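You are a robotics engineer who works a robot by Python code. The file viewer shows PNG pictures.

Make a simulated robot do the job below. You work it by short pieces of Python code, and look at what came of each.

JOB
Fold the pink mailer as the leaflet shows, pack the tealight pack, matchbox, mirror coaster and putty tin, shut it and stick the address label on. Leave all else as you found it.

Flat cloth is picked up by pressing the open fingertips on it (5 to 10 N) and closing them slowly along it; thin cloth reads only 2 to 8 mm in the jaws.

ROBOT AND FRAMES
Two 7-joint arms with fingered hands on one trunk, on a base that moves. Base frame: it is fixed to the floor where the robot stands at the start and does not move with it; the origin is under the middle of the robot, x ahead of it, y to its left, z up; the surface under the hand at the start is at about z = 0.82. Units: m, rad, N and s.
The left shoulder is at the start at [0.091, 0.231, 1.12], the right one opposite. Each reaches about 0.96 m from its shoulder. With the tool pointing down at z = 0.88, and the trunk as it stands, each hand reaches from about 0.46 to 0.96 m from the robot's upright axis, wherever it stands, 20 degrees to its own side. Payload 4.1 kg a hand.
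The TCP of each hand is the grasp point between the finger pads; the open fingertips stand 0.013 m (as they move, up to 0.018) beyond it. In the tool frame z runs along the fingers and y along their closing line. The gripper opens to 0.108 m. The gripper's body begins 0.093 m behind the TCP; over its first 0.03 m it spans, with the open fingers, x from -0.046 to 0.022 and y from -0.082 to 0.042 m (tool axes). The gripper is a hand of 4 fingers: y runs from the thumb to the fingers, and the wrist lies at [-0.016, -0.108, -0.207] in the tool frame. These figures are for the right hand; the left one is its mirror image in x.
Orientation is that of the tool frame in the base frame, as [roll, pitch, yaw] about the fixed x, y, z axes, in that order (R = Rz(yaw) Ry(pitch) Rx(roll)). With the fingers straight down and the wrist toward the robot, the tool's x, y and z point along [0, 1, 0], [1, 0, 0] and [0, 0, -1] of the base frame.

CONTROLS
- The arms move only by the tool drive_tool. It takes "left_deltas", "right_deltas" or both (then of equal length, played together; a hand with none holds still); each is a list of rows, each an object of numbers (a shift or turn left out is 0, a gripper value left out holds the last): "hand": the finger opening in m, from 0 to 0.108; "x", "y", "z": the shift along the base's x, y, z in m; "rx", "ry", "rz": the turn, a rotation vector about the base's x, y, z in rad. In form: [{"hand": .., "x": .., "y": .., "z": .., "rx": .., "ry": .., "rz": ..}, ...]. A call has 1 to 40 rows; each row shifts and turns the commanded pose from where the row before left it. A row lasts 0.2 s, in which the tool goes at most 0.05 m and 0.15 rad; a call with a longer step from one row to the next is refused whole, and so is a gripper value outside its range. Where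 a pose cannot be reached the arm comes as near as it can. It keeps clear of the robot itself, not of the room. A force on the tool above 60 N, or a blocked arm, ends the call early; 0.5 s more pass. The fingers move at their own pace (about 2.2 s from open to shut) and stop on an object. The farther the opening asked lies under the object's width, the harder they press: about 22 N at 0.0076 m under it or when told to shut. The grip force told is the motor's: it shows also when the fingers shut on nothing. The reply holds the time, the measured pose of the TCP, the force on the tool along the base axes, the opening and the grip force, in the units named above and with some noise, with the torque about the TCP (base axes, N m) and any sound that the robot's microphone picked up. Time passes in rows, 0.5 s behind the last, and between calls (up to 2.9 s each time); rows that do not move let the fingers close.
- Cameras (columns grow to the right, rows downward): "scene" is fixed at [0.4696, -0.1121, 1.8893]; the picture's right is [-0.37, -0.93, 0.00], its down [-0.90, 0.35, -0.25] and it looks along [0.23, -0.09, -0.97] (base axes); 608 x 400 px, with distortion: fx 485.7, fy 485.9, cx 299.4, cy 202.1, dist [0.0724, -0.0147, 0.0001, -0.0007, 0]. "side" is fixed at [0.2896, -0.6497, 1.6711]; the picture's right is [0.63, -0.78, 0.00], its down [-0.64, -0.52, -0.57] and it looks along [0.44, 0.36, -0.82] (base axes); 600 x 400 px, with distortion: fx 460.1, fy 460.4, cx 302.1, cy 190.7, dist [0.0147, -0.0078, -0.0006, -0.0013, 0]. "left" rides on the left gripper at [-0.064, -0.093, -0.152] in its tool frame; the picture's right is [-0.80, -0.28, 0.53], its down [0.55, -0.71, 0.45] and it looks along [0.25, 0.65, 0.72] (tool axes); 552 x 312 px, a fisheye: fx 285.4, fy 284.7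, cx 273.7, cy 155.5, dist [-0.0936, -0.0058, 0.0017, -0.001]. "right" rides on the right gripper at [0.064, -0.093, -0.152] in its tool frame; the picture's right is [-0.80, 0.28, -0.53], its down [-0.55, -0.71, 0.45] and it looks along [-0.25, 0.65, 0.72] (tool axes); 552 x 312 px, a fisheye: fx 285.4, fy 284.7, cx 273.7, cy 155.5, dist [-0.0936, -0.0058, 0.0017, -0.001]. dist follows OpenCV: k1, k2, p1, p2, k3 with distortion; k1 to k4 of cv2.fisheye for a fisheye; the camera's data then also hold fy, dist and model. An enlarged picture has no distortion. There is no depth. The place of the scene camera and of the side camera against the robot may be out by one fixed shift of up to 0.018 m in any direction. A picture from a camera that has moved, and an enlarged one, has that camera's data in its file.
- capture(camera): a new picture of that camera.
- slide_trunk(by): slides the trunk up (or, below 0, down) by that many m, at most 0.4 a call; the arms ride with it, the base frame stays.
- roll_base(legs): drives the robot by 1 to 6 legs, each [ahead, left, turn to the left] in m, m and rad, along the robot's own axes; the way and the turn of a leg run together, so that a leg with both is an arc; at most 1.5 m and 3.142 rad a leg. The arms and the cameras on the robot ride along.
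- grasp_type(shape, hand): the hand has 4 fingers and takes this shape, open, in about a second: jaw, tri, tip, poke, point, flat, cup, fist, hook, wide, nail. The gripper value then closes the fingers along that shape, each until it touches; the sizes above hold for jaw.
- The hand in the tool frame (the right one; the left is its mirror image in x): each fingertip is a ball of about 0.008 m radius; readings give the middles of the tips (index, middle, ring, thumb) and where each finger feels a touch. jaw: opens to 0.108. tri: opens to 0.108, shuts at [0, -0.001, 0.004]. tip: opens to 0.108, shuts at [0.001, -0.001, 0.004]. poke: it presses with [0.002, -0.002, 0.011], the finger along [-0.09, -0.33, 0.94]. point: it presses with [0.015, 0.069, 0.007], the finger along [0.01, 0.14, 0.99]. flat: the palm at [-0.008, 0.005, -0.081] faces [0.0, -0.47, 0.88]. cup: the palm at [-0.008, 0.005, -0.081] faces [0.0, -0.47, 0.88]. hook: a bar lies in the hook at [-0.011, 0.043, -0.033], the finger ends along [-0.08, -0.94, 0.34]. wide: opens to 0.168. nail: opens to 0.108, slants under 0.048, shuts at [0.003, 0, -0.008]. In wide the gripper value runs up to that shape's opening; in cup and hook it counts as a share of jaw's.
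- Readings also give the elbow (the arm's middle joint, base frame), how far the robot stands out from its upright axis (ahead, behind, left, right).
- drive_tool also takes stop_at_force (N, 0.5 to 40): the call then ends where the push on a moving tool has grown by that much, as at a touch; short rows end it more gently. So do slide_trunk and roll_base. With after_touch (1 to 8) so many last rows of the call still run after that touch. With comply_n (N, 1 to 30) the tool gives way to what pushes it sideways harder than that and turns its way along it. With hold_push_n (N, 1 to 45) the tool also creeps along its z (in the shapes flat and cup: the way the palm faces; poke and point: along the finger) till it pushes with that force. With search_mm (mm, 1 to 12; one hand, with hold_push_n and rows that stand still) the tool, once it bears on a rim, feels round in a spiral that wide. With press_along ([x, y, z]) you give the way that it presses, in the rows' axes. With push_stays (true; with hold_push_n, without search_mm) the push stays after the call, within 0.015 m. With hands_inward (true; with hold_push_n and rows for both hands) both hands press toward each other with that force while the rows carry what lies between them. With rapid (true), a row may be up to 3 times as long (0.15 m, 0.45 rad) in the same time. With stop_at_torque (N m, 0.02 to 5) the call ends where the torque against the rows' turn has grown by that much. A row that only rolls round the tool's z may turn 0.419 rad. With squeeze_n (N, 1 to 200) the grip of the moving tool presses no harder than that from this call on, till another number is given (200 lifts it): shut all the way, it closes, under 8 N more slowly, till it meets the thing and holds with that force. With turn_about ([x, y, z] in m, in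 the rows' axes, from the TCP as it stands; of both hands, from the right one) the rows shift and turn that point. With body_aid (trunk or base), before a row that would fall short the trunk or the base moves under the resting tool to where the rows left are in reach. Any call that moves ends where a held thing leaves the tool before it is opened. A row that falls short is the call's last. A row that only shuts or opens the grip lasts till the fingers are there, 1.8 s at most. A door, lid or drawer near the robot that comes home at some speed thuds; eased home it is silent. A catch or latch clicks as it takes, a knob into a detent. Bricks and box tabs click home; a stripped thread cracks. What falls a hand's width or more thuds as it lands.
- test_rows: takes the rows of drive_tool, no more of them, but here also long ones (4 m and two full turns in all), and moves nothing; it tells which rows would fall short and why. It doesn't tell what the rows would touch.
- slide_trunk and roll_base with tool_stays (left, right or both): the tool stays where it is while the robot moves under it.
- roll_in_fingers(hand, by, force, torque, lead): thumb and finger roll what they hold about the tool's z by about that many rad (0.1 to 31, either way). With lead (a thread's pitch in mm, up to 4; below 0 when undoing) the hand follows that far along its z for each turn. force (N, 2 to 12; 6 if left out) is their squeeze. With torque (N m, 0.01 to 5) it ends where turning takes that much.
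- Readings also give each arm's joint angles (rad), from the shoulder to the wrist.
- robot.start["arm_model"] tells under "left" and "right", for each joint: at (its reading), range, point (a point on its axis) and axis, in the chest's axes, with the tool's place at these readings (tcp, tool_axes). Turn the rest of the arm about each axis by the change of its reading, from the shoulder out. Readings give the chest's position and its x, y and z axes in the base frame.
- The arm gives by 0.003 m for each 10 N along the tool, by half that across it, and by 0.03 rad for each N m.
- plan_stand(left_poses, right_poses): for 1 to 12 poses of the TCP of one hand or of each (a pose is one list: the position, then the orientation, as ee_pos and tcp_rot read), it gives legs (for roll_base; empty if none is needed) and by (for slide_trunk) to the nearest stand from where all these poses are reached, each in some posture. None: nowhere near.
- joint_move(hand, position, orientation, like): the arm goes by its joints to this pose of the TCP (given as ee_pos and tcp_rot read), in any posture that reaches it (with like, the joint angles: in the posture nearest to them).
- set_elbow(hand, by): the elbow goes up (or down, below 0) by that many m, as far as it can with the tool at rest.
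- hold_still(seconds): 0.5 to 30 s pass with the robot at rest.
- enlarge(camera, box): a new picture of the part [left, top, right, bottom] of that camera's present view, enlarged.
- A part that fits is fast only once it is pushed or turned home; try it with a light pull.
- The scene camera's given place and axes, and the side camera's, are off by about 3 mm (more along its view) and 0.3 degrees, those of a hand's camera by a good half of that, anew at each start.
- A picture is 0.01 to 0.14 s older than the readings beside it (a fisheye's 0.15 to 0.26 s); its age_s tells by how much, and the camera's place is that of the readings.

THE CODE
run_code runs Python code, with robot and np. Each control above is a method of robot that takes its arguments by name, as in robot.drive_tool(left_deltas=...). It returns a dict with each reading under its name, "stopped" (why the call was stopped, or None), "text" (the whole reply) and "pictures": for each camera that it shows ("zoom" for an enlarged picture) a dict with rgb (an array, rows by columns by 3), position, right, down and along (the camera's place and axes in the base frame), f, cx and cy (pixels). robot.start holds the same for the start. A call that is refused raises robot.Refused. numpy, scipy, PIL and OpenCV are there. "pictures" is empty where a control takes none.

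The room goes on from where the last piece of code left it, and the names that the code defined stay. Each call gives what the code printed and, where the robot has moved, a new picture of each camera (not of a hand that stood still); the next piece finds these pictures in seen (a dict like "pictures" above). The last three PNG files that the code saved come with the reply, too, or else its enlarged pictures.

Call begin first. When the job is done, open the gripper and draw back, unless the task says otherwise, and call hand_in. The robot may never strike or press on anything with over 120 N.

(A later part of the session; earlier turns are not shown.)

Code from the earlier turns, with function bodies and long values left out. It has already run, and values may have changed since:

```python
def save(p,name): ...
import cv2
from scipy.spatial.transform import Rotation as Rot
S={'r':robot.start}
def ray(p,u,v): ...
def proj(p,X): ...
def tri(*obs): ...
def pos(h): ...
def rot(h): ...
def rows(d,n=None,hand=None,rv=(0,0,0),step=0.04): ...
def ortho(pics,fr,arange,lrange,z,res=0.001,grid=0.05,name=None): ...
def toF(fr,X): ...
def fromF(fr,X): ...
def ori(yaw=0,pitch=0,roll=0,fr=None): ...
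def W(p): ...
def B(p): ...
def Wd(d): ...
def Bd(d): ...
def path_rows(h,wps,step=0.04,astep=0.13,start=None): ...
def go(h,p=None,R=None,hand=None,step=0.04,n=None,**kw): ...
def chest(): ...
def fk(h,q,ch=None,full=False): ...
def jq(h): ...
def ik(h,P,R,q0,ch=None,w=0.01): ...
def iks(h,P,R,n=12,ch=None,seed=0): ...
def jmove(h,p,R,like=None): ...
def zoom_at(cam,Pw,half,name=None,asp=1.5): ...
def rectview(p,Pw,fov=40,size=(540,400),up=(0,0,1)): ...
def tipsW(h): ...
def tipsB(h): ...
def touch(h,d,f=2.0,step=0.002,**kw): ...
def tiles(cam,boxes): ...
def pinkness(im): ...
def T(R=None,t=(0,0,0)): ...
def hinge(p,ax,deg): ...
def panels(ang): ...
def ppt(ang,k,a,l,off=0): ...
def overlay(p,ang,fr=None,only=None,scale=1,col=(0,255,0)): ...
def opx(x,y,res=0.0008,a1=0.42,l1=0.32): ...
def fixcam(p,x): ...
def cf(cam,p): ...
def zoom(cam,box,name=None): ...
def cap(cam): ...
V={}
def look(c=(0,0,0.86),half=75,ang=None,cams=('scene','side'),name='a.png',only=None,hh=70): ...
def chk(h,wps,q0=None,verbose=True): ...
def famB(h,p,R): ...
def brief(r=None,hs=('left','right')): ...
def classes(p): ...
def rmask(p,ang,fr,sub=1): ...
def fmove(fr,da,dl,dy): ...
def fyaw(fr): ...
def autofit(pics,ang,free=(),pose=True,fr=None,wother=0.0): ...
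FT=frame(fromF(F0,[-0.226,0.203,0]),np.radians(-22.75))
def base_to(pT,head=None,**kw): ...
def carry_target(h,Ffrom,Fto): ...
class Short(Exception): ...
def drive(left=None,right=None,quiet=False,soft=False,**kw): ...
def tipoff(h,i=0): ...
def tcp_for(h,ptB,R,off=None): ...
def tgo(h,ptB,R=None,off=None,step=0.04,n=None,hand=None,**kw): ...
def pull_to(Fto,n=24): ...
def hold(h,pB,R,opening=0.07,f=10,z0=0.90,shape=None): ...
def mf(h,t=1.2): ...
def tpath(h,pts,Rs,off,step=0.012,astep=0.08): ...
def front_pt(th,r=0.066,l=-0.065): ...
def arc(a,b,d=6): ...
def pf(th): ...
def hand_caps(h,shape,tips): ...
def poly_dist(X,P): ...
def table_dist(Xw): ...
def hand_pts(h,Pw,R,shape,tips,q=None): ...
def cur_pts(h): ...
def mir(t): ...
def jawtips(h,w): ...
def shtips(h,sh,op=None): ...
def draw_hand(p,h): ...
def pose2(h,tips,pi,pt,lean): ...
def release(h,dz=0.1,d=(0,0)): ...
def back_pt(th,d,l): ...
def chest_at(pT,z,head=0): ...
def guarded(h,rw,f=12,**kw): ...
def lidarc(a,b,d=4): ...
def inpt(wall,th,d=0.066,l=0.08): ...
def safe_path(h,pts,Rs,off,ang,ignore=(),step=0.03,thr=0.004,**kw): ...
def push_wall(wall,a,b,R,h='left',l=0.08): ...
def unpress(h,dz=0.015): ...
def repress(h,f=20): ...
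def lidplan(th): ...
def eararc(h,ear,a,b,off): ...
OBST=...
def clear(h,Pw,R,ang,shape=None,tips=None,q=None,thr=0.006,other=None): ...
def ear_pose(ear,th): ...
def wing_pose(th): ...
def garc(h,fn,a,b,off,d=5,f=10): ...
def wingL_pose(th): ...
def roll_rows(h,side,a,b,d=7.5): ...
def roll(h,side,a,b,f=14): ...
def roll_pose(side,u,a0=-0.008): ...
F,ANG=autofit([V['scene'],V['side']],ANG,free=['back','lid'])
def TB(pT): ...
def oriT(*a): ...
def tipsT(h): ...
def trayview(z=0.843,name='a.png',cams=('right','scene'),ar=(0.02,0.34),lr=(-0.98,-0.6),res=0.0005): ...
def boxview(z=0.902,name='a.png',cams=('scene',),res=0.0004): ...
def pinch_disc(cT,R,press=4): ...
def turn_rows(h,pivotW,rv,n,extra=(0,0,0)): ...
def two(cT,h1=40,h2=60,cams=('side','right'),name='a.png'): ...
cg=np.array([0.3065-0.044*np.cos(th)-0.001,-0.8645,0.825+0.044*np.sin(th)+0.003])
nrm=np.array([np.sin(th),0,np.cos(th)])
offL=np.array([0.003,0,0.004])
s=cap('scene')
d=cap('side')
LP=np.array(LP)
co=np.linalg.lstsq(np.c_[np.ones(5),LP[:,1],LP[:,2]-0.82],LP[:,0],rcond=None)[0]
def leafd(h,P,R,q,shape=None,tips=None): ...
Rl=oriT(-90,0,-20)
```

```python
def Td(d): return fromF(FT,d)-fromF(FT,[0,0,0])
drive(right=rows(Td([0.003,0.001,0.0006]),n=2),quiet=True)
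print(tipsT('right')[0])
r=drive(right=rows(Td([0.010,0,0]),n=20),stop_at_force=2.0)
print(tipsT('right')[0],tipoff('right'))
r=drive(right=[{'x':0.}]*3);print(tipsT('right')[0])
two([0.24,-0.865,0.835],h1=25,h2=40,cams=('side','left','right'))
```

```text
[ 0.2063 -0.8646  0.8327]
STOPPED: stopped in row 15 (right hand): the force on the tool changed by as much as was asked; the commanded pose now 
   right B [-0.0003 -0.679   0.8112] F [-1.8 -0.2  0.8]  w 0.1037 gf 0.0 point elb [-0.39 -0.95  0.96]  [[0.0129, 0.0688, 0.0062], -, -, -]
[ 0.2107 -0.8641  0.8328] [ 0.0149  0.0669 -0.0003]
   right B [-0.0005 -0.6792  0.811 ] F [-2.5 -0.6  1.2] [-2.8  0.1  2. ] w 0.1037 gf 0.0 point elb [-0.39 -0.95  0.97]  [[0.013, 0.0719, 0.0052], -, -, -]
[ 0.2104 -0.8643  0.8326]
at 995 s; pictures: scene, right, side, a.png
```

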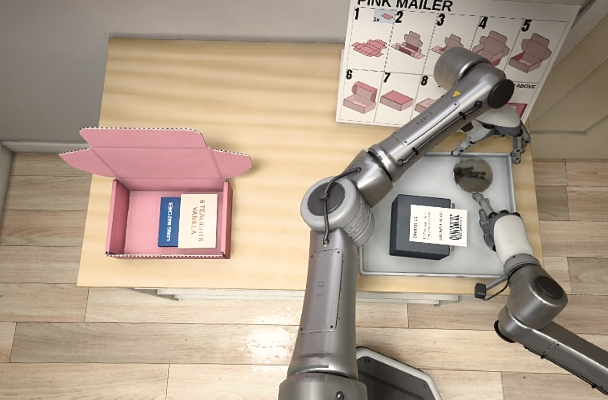

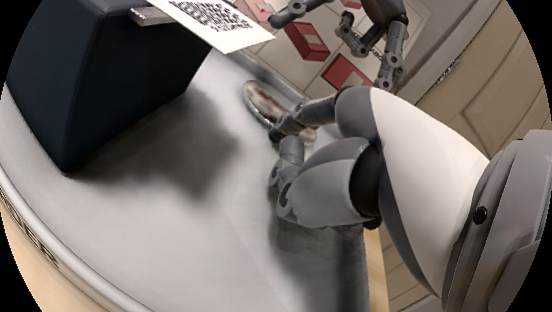

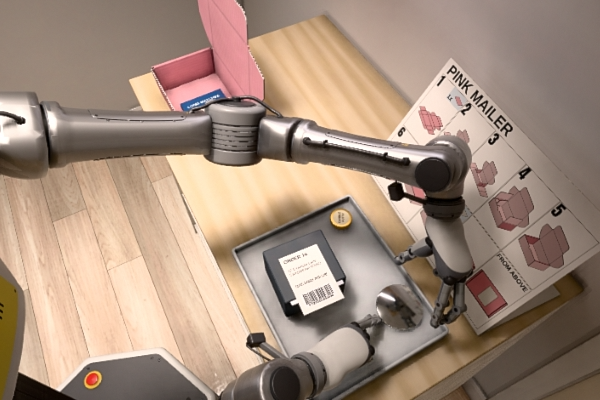

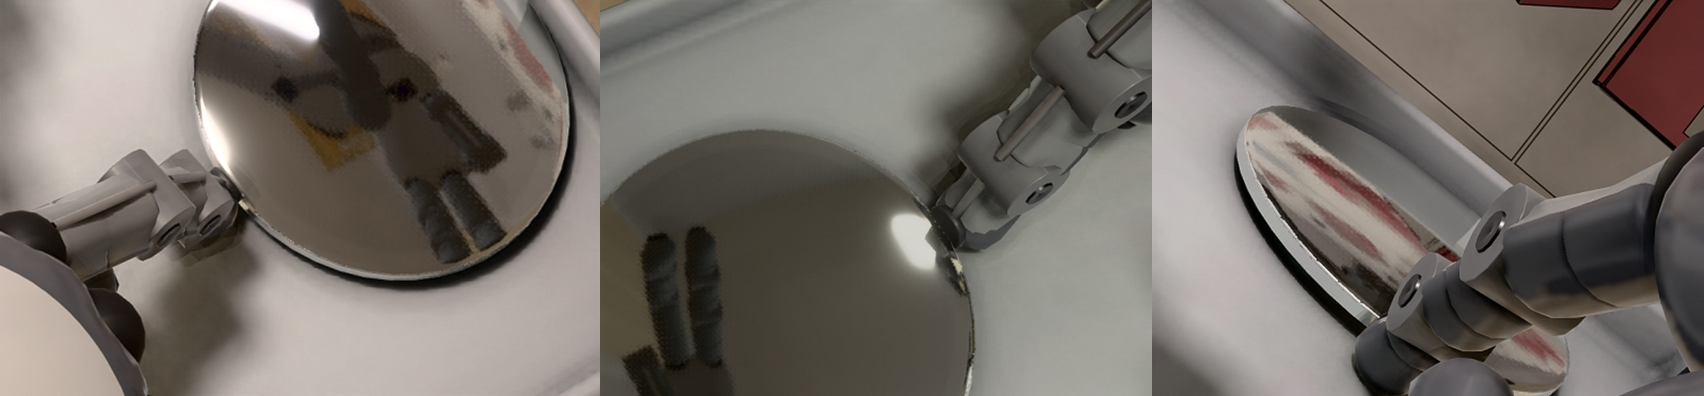

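```python
def lift_rows(t0,t1,n):
    ts=np.radians(np.linspace(t0,t1,n+1));P=np.c_[-0.089*np.cos(ts),0*ts,0.089*np.sin(ts)]
    out=[]
    for a,b in zip(P[:-1],P[1:]): out+=rows(Td(b-a),n=1)
    return out
pa=[float(x) for x in Td([1,0,0])]
r=drive(right=lift_rows(0,5,8),hold_push_n=3,press_along=pa)
print(tipsT('right')[0],tipoff('right'))
two([0.24,-0.865,0.835],h1=25,h2=40,cams=('side','left','right'))
```

```text
right B [ 0.0017 -0.6776  0.819 ] F [-3.6  0.1  0.8]  w 0.1037 gf 0.0 point elb [-0.39 -0.95  0.97]  [[0.0115, 0.0747, 0.0053], -, -, -]
[ 0.2127 -0.8624  0.8403] [ 0.0149  0.0669 -0.0003]
at 997 s; pictures: scene, right, side, a.png
```

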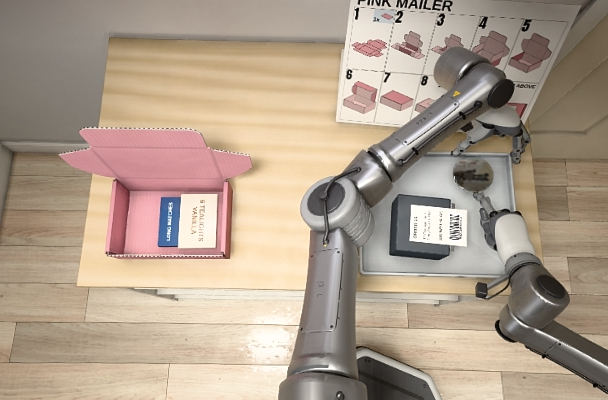

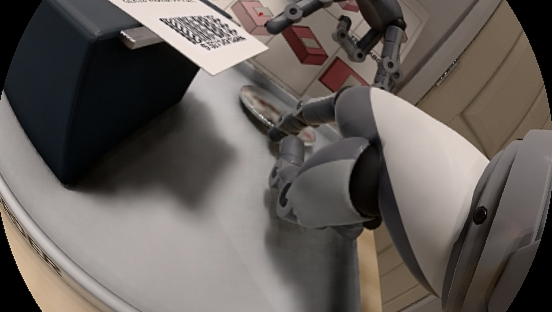

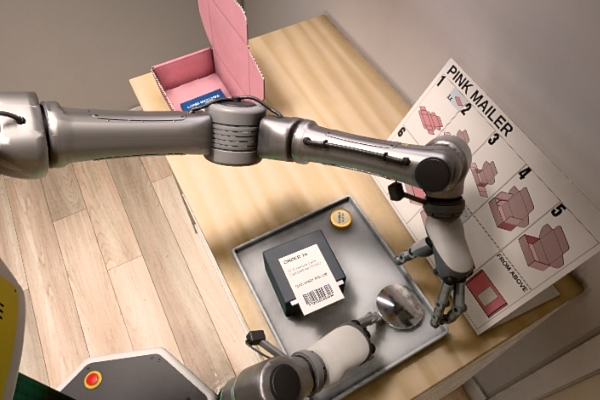

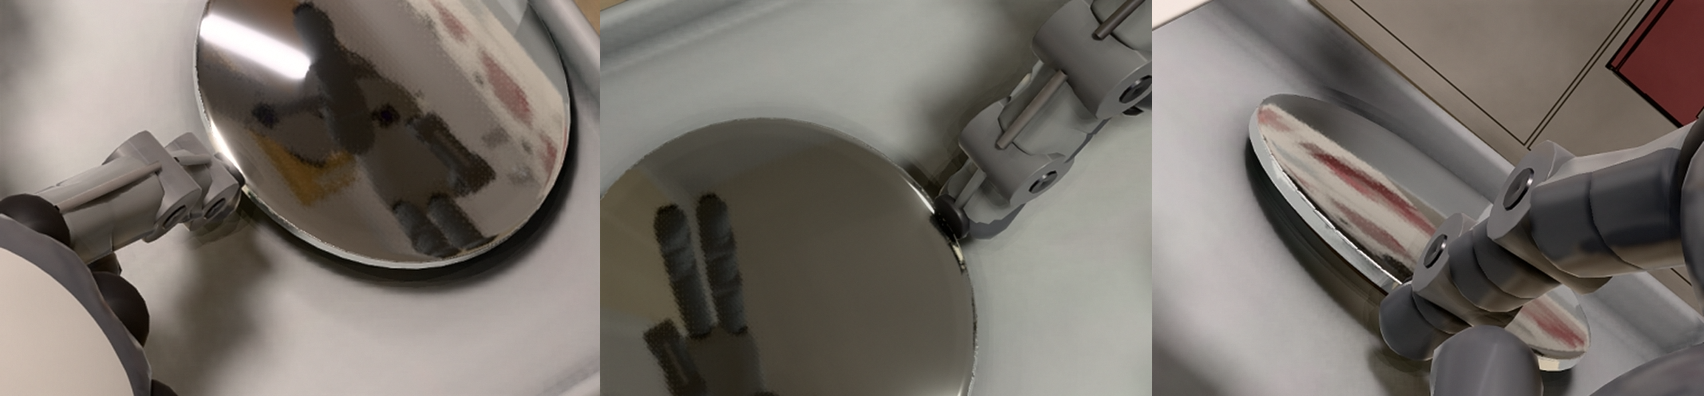

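```python
pa=[float(x) for x in Td([np.cos(0.2),0,-np.sin(0.2)])]
r=drive(right=lift_rows(5,20,16),hold_push_n=3,press_along=pa)
print(tipsT('right')[0],tipoff('right'))
def disc_ov(p,c,n,r=0.044,t=0.003):
    im=p['rgb'].copy();u=np.cross(n,[0,1,0]);u/=np.linalg.norm(u);v=np.cross(n,u)
    for s_,col in((t,(0,255,0)),(-t,(255,0,0))):
        for a in np.linspace(0,2*np.pi,48,endpoint=False):
            X=fromF(FT,c+s_*n+r*(np.cos(a)*u+np.sin(a)*v));x,y=proj(p,X)[:2] if np.ndim(proj(p,X))==1 else proj(p,X)[0][:2]
            cv2.circle(im,(int(round(x)),int(round(y))),1,col,-1)
    return im
def disc_look(c,n,cams=('side','left','right'),h1=28,h2=55):
    ims=[]
    for cam in cams:
        V[cam]=zoom_at(cam,fromF(FT,c),h1 if cam in('side','scene') else h2,asp=1.4);ims.append(disc_ov(V[cam],c,n))
    H=min(i.shape[0] for i in ims);save(np.hstack([i[:H] for i in ims]),'a.png')
import cv2
disc_look(cg,nrm)
```

```text
right B [ 0.0116 -0.6798  0.8397] F [ 0.4  0.5 -0.1]  w 0.0 gf 0.1 point elb [-0.38 -0.95  0.98]  [[0.0146, 0.0746, -0.0049], -, -, -]
[ 0.2226 -0.8645  0.8608] [ 0.0149  0.0669 -0.0003]
at 1000 s; pictures: scene, right, side, a.png
```

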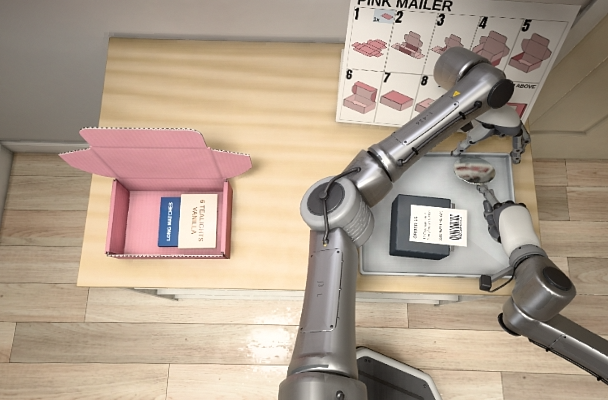

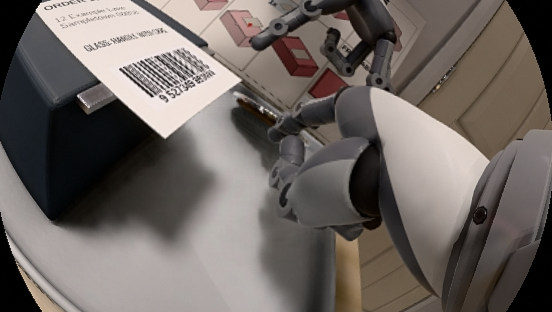

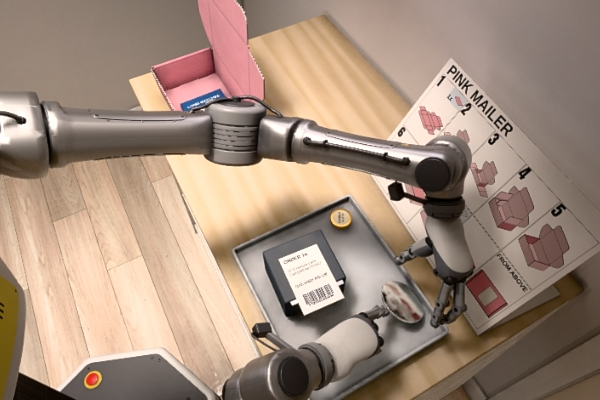

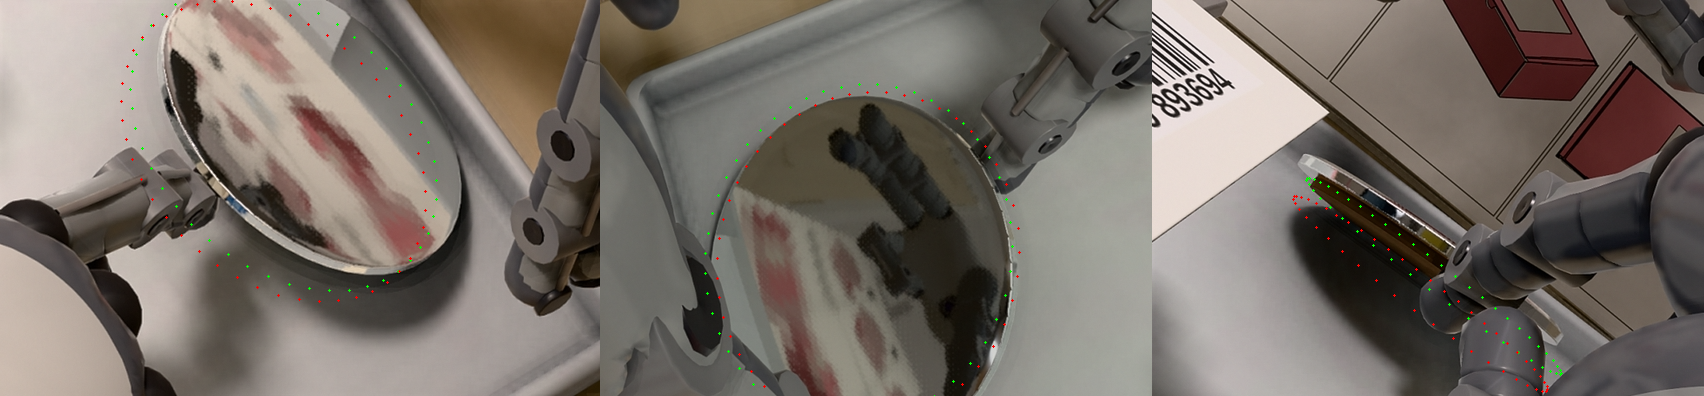

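```python
th=np.radians(29);nrm=np.array([np.sin(th),0,np.cos(th)]);cg=np.array([0.268,-0.8645,0.849])
ims=[]
for cam,hh in (('side',32),('left',65),('right',55),('scene',28)):
    V[cam]=zoom_at(cam,fromF(FT,cg),hh,asp=1.3);ims.append(disc_ov(V[cam],cg,nrm));print(cam,ims[-1].shape)
H=min(i.shape[0] for i in ims)
save(np.hstack([i[:H] for i in ims[:2]]),'a.png');save(np.hstack([i[:H] for i in ims[2:]]),'b.png')
```

```text
side (396, 600, 3)
left (552, 552, 3)
right (552, 552, 3)
scene (397, 608, 3)
at 1000 s; pictures: a.png, b.png
```

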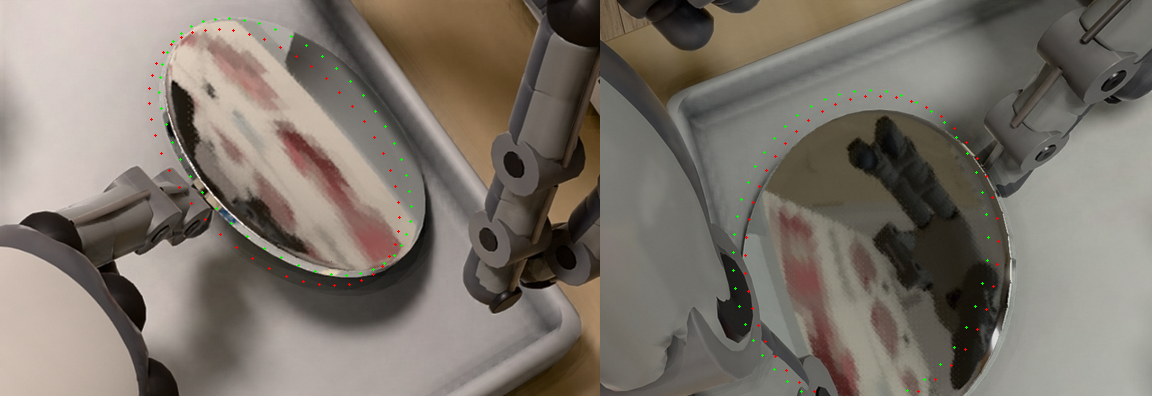

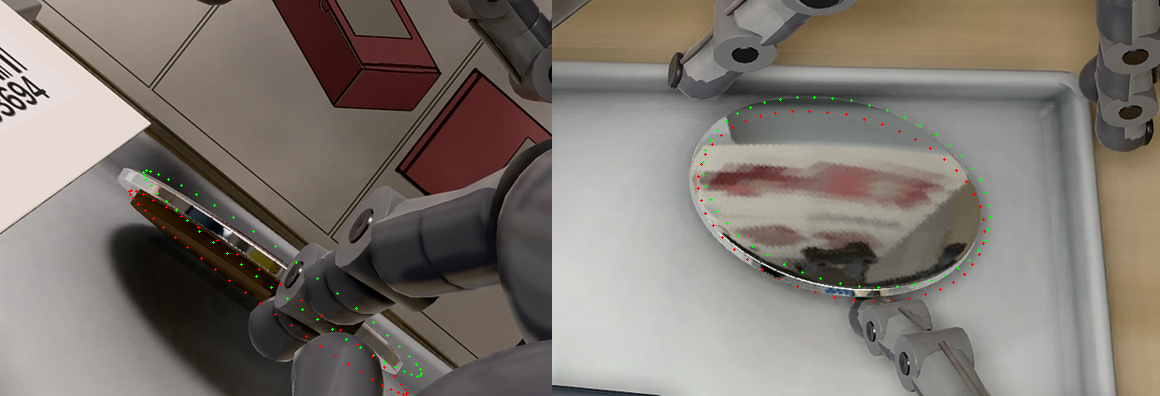

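```python
from scipy.optimize import least_squares
obs={'scene':[(x-552,y) for x,y in [(689,177),(700,140),(727,118),(770,101),(820,98),(880,111),(930,140),(966,177),(980,220),(920,283),(870,286),(810,281),(750,258),(710,222)]],
'left':[(x-600,y) for x,y in [(880,110),(820,125),(775,170),(747,225),(940,122),(985,170),(1006,240),(1003,310),(975,380)]],
'side':[(230,20),(185,35),(167,85),(180,140),(210,186),(270,242),(340,270),(395,262),(423,215),(420,170),(385,105),(320,45)],
'right':[(123,169),(150,174),(200,202),(250,236),(283,260),(380,338),(401,363)]}
def circ(x,N=360):
    c=x[:3];n=Rot.from_euler('yx',x[3:5]).apply([0,0,1]);u=np.cross(n,[0,1,0]);u/=np.linalg.norm(u);v=np.cross(n,u);a=np.linspace(0,2*np.pi,N)
    return c+0.003*n+x[5]*(np.cos(a)[:,None]*u+np.sin(a)[:,None]*v),n
def resid(x,cams):
    X,n=circ(x,720);Xw=np.array([fromF(FT,p) for p in X]) if False else fromF(FT,X);out=[]
    for cam in cams:
        for u,v in obs[cam]:
            o,d=ray(V[cam],u,v);D=Xw-o;e=np.linalg.norm(D-np.outer(D@d,d),axis=1);out.append(e.min()*1000)
    out.append((x[5]-0.044)*3000)
    return np.array(out)
for cams in (list(obs),['left','right'],['scene','side'],['left','scene']):
    f=least_squares(resid,[0.268,-0.860,0.849,0.5,0,0.044],args=(cams,),x_scale=[.001,.001,.001,.02,.02,.001],diff_step=None)
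    print(cams,f.x[:3].round(4),np.degrees(f.x[3:5]).round(1),f.x[5].round(4),np.sqrt(np.mean(f.fun**2)).round(2),circ(f.x)[1].round(3))
    if len(cams)==4: best=f.x
```

```text
['scene', 'left', 'side', 'right'] [ 0.2689 -0.8614  0.8465] [29.2 -0.9] 0.0445 2.46 [0.487 0.014 0.873]
['left', 'right'] [ 0.2664 -0.8571  0.8486] [28.3 -0.7] 0.0441 0.47 [0.474 0.011 0.881]
['scene', 'side'] [ 0.2719 -0.8637  0.8411] [28.4 -2.1] 0.0441 1.61 [0.475 0.032 0.879]
['left', 'scene'] [ 0.2663 -0.8582  0.8513] [28.6 -0.7] 0.0437 1.32 [0.478 0.01  0.878]
at 1000 s; pictures: none, as the robot has not moved
```

```python
cg=np.array([0.2665,-0.858,0.8486]);th=np.radians(28.3);nrm=np.array([np.sin(th),0.01,np.cos(th)])
Rl=oriT(-90,0,-28.3);offL=np.array([0.003,0,0.0037])
for d in (0.045,-0.0025):
    P=tcp_for('left',TB(cg+nrm*d),Rl,offL);q,e,m=ik('left',P,Rl,jq('left'),w=0.05);print(d,q.round(2),round(e,4),round(m,2),clear('left',P,Rl,ANG,q=q,other=cur_pts('right')),leafd('left',P,Rl,q))
tgo('left',TB(cg+nrm*0.035),Rl,offL,step=0.015,quiet=True)
tgo('left',TB(cg+nrm*0.010),Rl,offL,step=0.004,stop_at_force=3)
print(tipsT('left'),tipsT('right')[0])
disc_look(cg,nrm,h1=34,h2=75)
```

```text
0.045 [ 1.18  0.44 -0.8   0.76  1.83 -1.43 -0.68] 0.0008 0.57 {'ring/leaf2': 12, 'wrist/leaf2': 10, 'wrist/leaf3': 9} {'fore': 57}
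-0.0025 [ 1.09  0.45 -0.81  0.87  1.81 -1.37 -0.65] 0.0005 0.64 {'f0/tray': 1, 'f1/tray': -10, 'palm/leaf': 10, 'thumb/tray': -6, 'wrist/leaf2': -5, 'fore/leaf2': -10} {'palm': 59, 'wrist': 59, 'fore': 54}
   left B [ 0.1229 -0.6578  0.8616] F [ 0.1 -0.1 -0.2]  w 0.1047 gf 0.1 tri elb [-0.05 -0.36  1.08] 
[[ 0.26   -0.92    0.8627]
 [ 0.2771 -0.9204  0.8521]
 [ 0.3224 -0.8511  0.901 ]
 [ 0.2761 -0.7979  0.8563]] [ 0.2233 -0.865   0.861 ]
at 1004 s; pictures: scene, left, side, a.png
```

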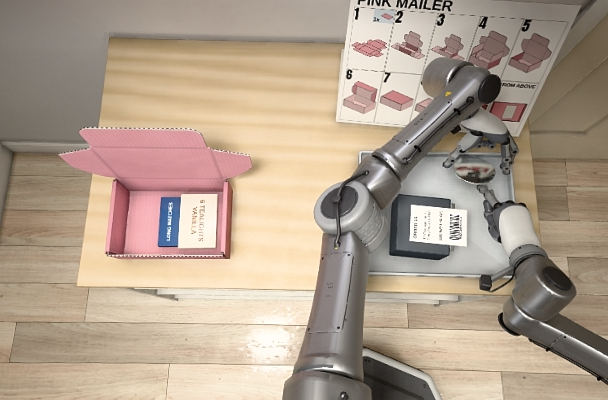

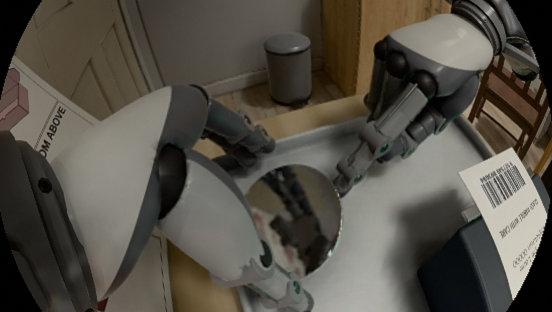

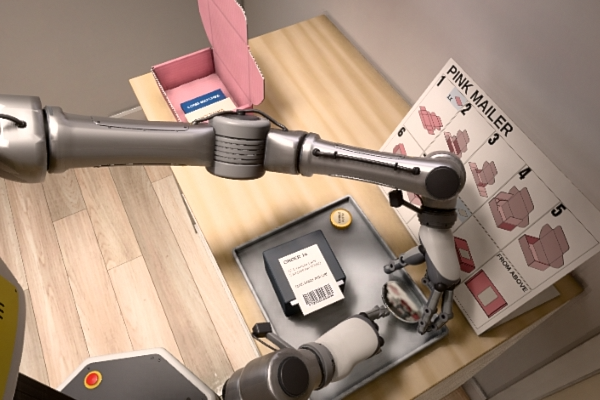

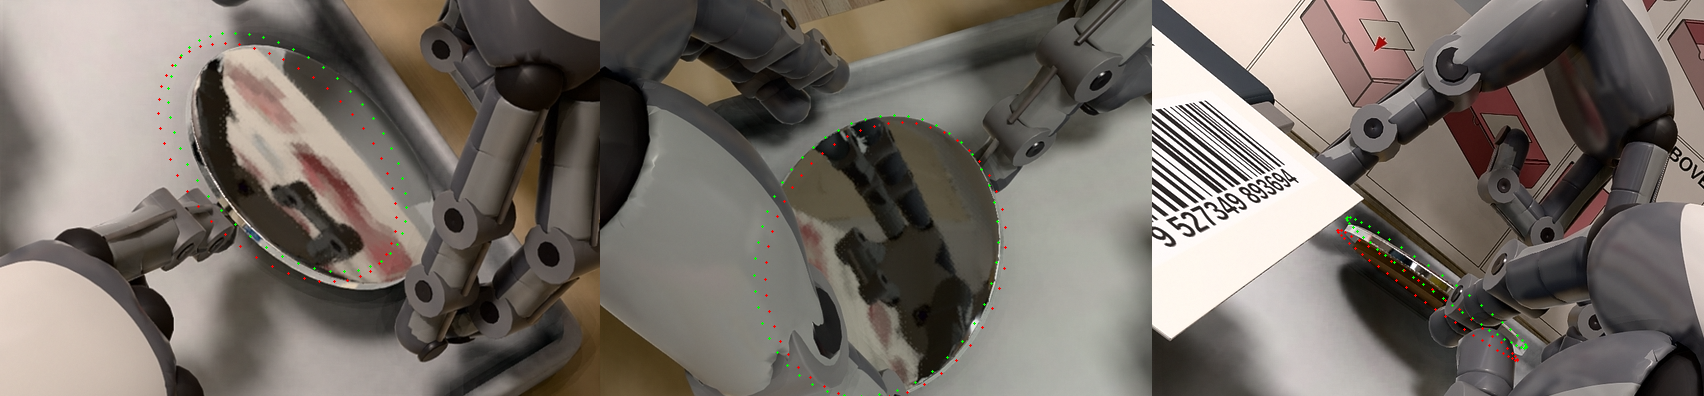

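```python
tgo('left',TB(cg+[0.0005,-0.001,0]+nrm*-0.0035),Rl,offL,step=0.002,stop_at_force=2.5)
print(tipsT('left'))
r=drive(left=[{'hand':0.096}]+[{'x':0.}]*3,squeeze_n=10)
print(tipsT('left'))
two(cg,h1=34,h2=75,cams=('side','left','right'))
```

```text
left B [ 0.1162 -0.6555  0.8507] F [ 0.4 -0.5  0.1]  w 0.1047 gf 0.0 tri elb [-0.05 -0.35  1.07] 
[[ 0.2538 -0.918   0.8517]
 [ 0.2708 -0.9181  0.841 ]
 [ 0.3159 -0.8486  0.8897]
 [ 0.2687 -0.7956  0.8455]]
   left B [ 0.1163 -0.6555  0.8508] F [-0.2  0.   0. ] [-0.1  0.2  0.2] w 0.0974 gf 0.1 tri elb [-0.05 -0.35  1.07] 
[[ 0.2541 -0.9126  0.8508]
 [ 0.2702 -0.9119  0.8417]
 [ 0.3165 -0.8481  0.8909]
 [ 0.2696 -0.7992  0.845 ]]
at 1007 s; pictures: scene, right, left, side, a.png
```

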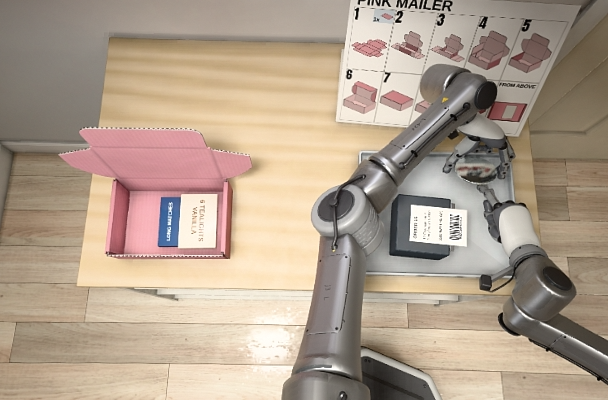

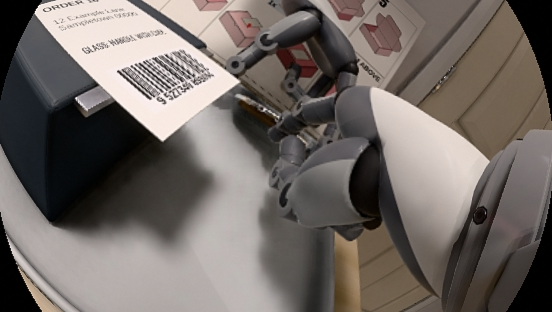

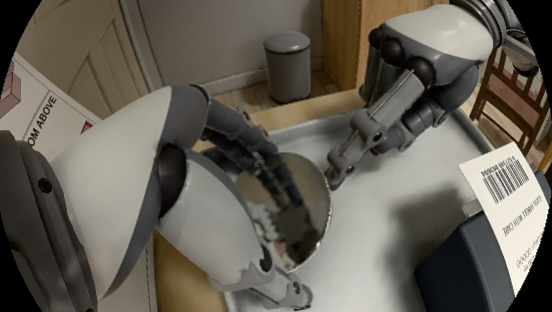

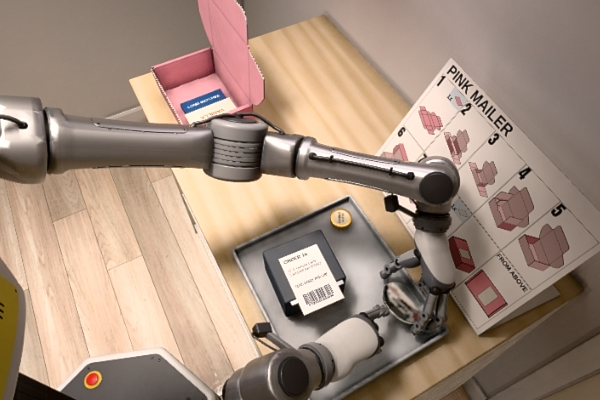

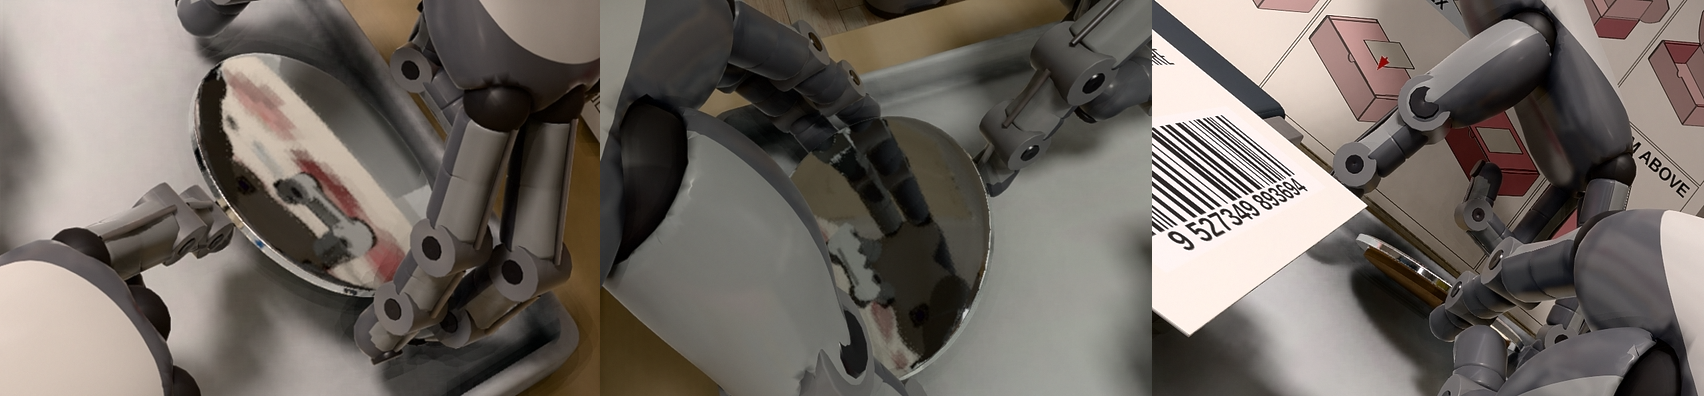

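```python
drive(left=rows(Td([0,-0.004,0]),n=2),quiet=True)
r=drive(left=[{'hand':0.09},{'x':0.},{'hand':0.085},{'x':0.},{'hand':0.075}]+[{'x':0.}]*5,squeeze_n=10)
print(tipsT('left'),S['r']['left_fingertips'])
two(cg,h1=34,h2=75,cams=('side','left','right'))
```

```text
left B [ 0.1156 -0.6617  0.8507] F [-0.1 -0.4  0.3] [-0.5  0.3  0.1] w 0.0829 gf 10.1 tri elb [-0.05 -0.35  1.07]  [[-0.0092, 0.0444, -0.0057], [0.0096, 0.0466, -0.0055], -, [0.0072, -0.0405, 0.0019]]
[[ 0.2532 -0.9118  0.8506]
 [ 0.2698 -0.9083  0.8431]
 [ 0.3212 -0.8581  0.9   ]
 [ 0.2665 -0.8157  0.8458]] [[-0.0092, 0.0492, 0.0051], [0.009, 0.0458, 0.0038], [0.0271, -0.0043, -0.0708], [0.005, -0.0469, 0.0028]]
at 1012 s; pictures: scene, right, left, side, a.png
```

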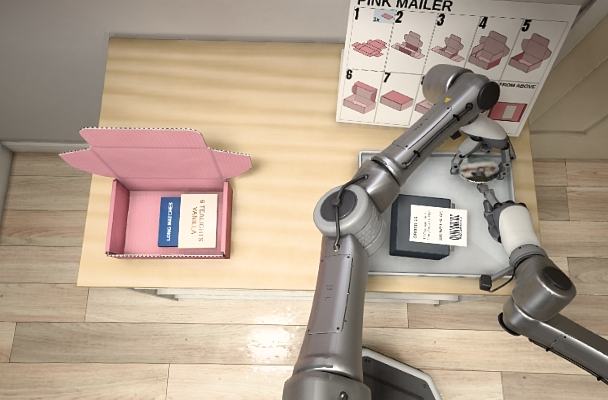

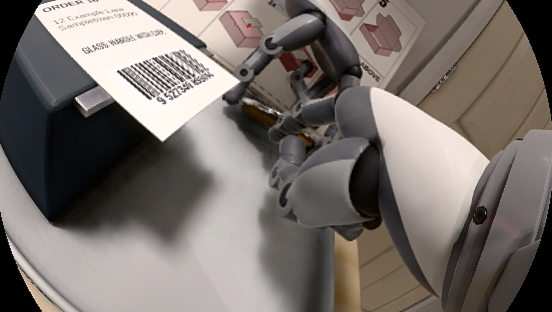

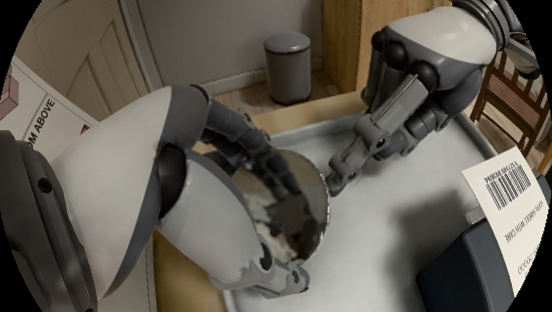

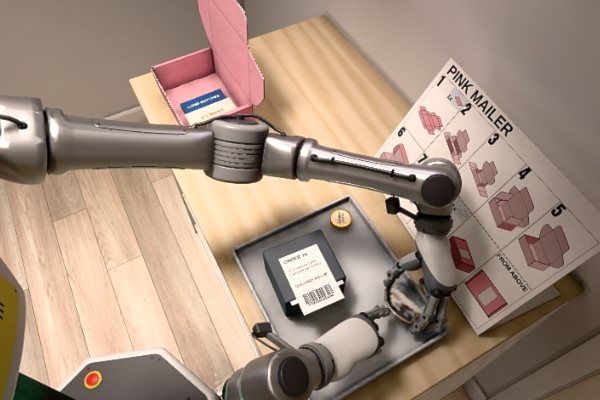

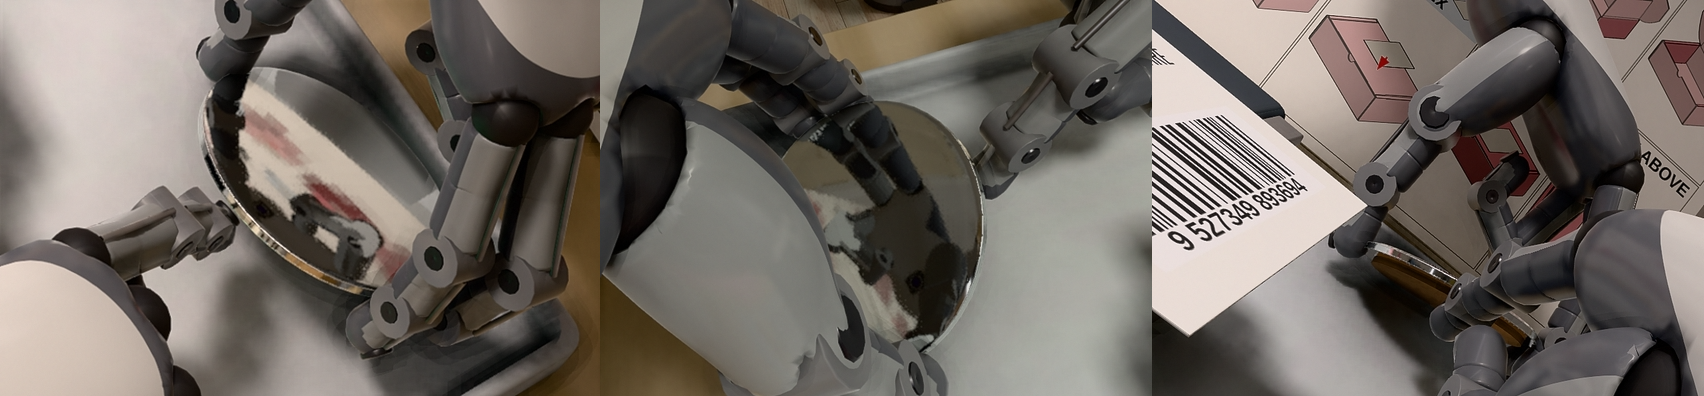

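```python
r=drive(left=rows(Td([-0.001,0,0.012]),n=6)+[{'x':0.}]*8)
print(S['r']['left_fingertips'])
two(cg+[0,0,0.01],h1=34,h2=75,cams=('side','left','right'))
```

```text
left B [ 0.1147 -0.6615  0.8638] F [ 0.1 -0.2 -0.4] [ 0.1 -0.  -0.6] w 0.0737 gf 2.5 tri elb [-0.05 -0.35  1.07]  [[-0.01, 0.0454, -0.0087], [0.0075, 0.0476, -0.01], -, [0.0045, -0.0396, 0.0011]]
[[-0.0096, 0.0482, 0.0045], [0.0088, 0.0417, 0.0033], [0.0273, -0.0044, -0.0686], [0.0046, -0.0449, 0.003]]
at 1015 s; pictures: scene, left, side, a.png
```

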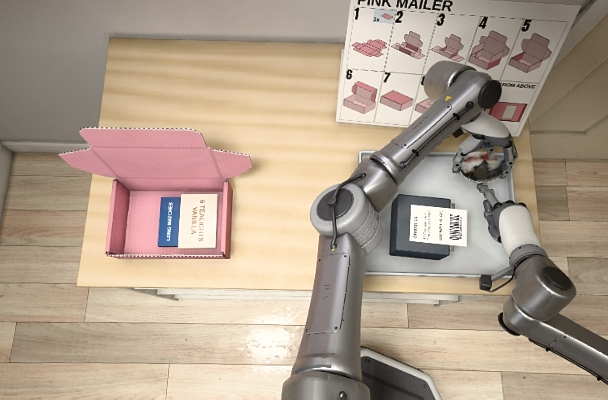

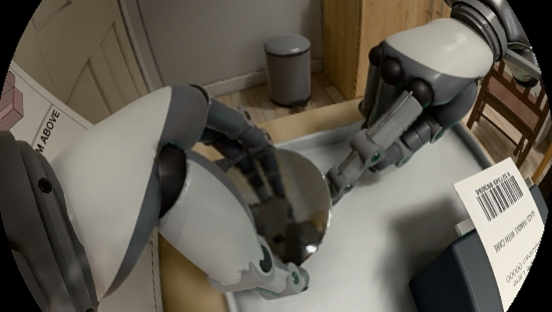

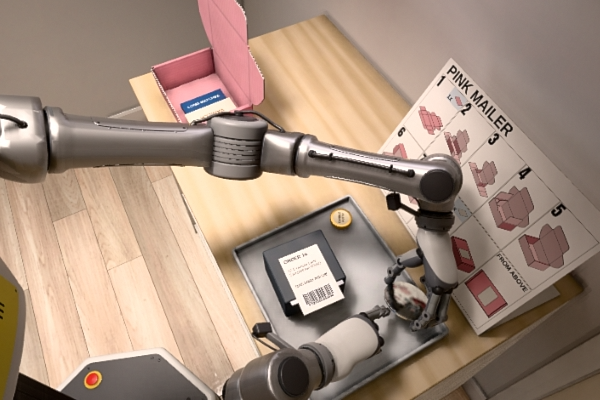

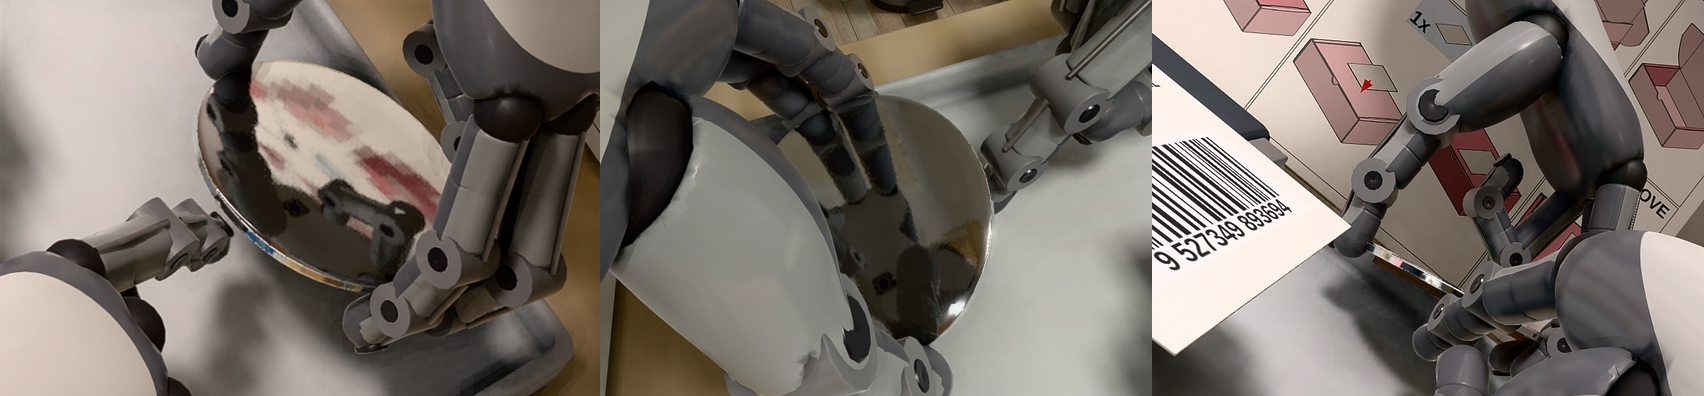

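```python
r=drive(left=[{'hand':0.06}]+[{'x':0.}]*8,squeeze_n=7)
print(S['r']['left_fingertips'])
r=drive(left=[{'x':0.}]*15)
print(S['r']['left_fingertips'])
two(cg+[0,0,0.01],h1=34,h2=75,cams=('side','left','right'))
```

```text
left B [ 0.1147 -0.6615  0.8637] F [ 0.  -0.6  0.8] [-0.2 -0.1 -0.7] w 0.0758 gf 6.8 tri elb [-0.05 -0.35  1.07]  [[-0.0097, 0.0447, -0.0094], [0.0075, 0.0471, -0.0116], -, [0.0051, -0.0394, 0.0011]]
[[-0.0096, 0.0482, 0.0045], [0.0084, 0.0409, 0.0045], [0.0274, -0.0054, -0.0706], [0.0046, -0.0449, 0.003]]
   left B [ 0.1147 -0.6615  0.8637] F [ 0.1 -1.  -0.8] [ 0.  -0.  -0.7] w 0.0733 gf 6.8 tri elb [-0.05 -0.35  1.07]  [[-0.0101, 0.0452, -0.0094], [0.0074, 0.0472, -0.0112], -, [0.005, -0.0392, 0.0009]]
[[-0.0096, 0.0482, 0.0045], [0.0085, 0.0407, 0.0043], [0.0274, -0.0054, -0.0706], [0.0046, -0.0449, 0.003]]
at 1021 s; pictures: scene, side, a.png
```

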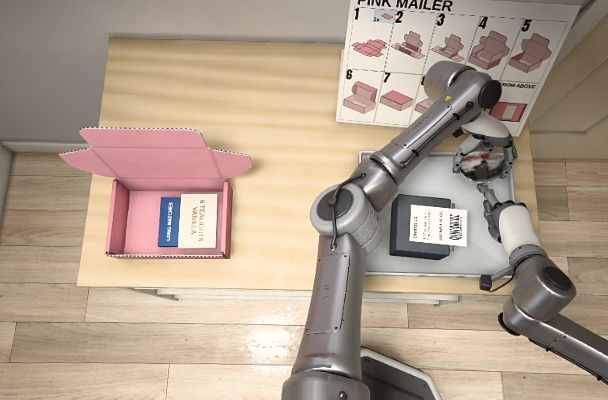

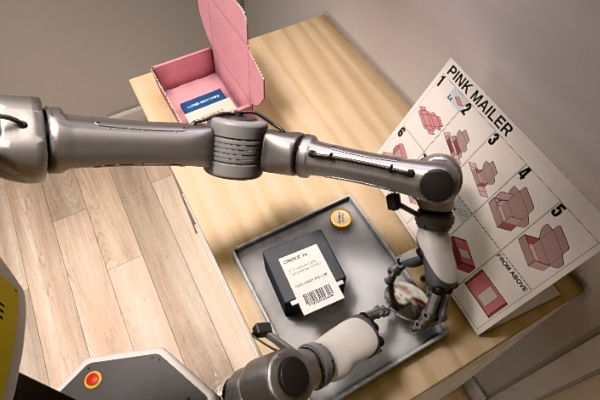

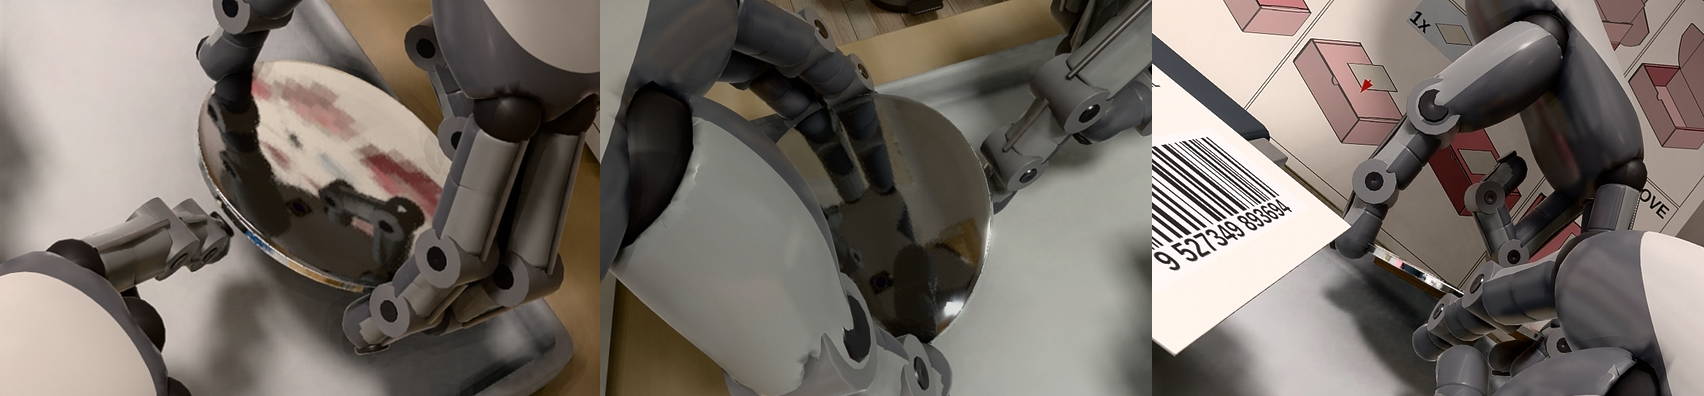

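```python
off=tipoff('right')
t0=tipsT('right')[0]
tgo('right',TB(t0+[-0.02,-0.005,0.0]),rot('right'),off,step=0.008,quiet=True)
safe_path('right',[TB((0.17,-0.93,0.92)),TB((0.08,-1.0,0.98))],[oriT(5,10),oriT(10,0)],off,ANG,ignore=('tray',),quiet=True)
offD=np.array([0.002,0.004,-0.0045])
c0=toF(FT,pos('left')+rot('left').apply(offD));print(c0)
rw=tpath('left',[TB(c0+[-0.005,0,0.025]),TB((0.25,-0.85,0.915)),TB((0.24,-0.82,0.955))],[rot('left'),oriT(-90,0,-10),oriT(-90,0,0)],offD,step=0.01,astep=0.05)
drive(left=rw);print(S['r']['left_fingertips'])
```

```text
[ 0.2672 -0.8657  0.8653]
   left B [ 0.0902 -0.6147  0.9501] F [-1.5 -0.9 -0.6]  w 0.0727 gf 6.9 tri elb [-0.06 -0.22  1.06]  [[-0.0104, 0.0449, -0.0096], [0.0077, 0.0476, -0.0114], -, [0.0048, -0.038, 0.001]]
[[-0.0109, 0.0469, 0.0038], [0.0087, 0.0409, 0.0034], [0.0274, -0.0054, -0.0706], [0.0046, -0.0449, 0.003]]
at 1029 s; pictures: scene, right, left, side
```

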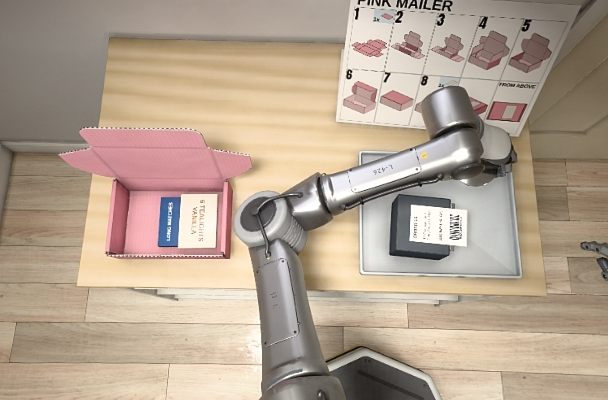

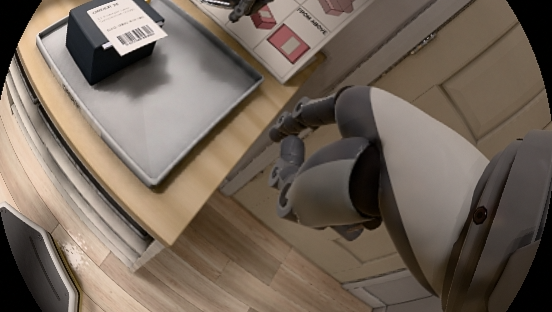

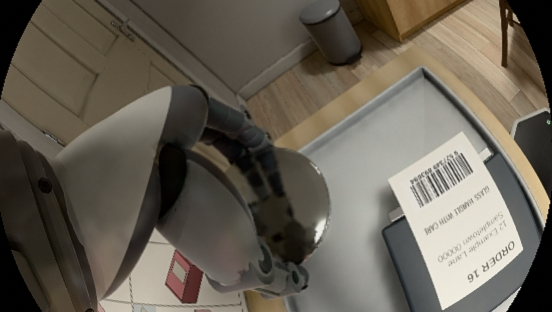

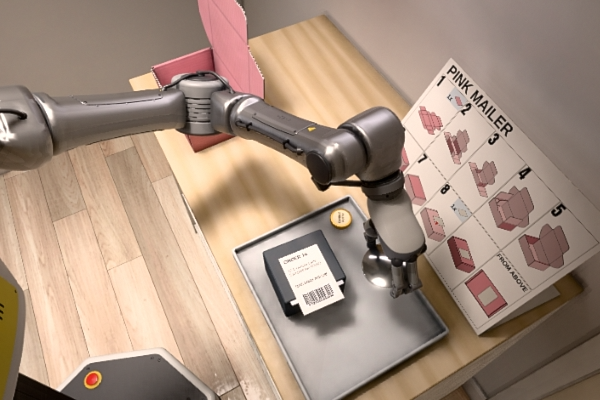

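```python
Rd=ori(-90,0,0)
chk('left',[(TB((0.2,-0.62,0.955)),Rd),(TB((0.10,-0.5,0.955)),Rd),([-0.03,-0.15,0.955],Rd),([-0.015,0,0.955],Rd),([0,0,0.86],Rd)])
safe_path('left',[TB((0.21,-0.64,0.955)),TB((0.10,-0.5,0.955)),[-0.03,-0.15,0.955],[-0.02,0.0,0.955]],[Rd]*4,offD,ANG,step=0.02,thr=0.012)
print(S['r']['left_fingertips'])
boxview(0.902,'a.png',cams=('left','side'))
boxview(0.842,'b.png',cams=('left','side'))
```

```text
left [ 0.0562 -0.418   0.955 ] q [ 0.68  1.31 -0.69  2.09  1.67 -1.   -0.41] err 0.000 margin 0.43 elbow [-0.13 -0.03  1.17]
left [-0.0417 -0.2963  0.955 ] q [-0.11  1.54 -0.    2.33  1.81 -0.95 -0.59] err 0.001 margin 0.18 elbow [-0.26  0.06  1.2 ]
left [-0.03  -0.15   0.955] q [-0.44  1.33  0.49  2.07  1.95 -1.33 -0.97] err 0.000 margin 0.45 elbow [-0.33  0.08  1.15]
left [-0.015  0.     0.955] q [-0.52  1.37  0.59  1.64  2.07 -1.54 -1.36] err 0.001 margin 0.46 elbow [-0.34  0.09  1.17]
left [0.   0.   0.86] q [-0.36  1.33  0.28  1.52  2.01 -1.41 -1.5 ] err 0.000 margin 0.59 elbow [-0.32  0.08  1.14]
   left B [-0.0229  0.004   0.9526] F [ 0.1  0.1 -1.5]  w 0.0712 gf 7.5 tri elb [-0.35  0.08  1.16]  [[-0.0086, 0.0447, -0.0111], [0.0078, 0.0476, -0.0129], -, [0.0046, -0.0383, 0.0009]]
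[[-0.0109, 0.0469, 0.0038], [0.0092, 0.0405, 0.0032], [0.0274, -0.0054, -0.0706], [0.0047, -0.044, 0.003]]
at 1037 s; pictures: scene, left, side, a.png, b.png
```

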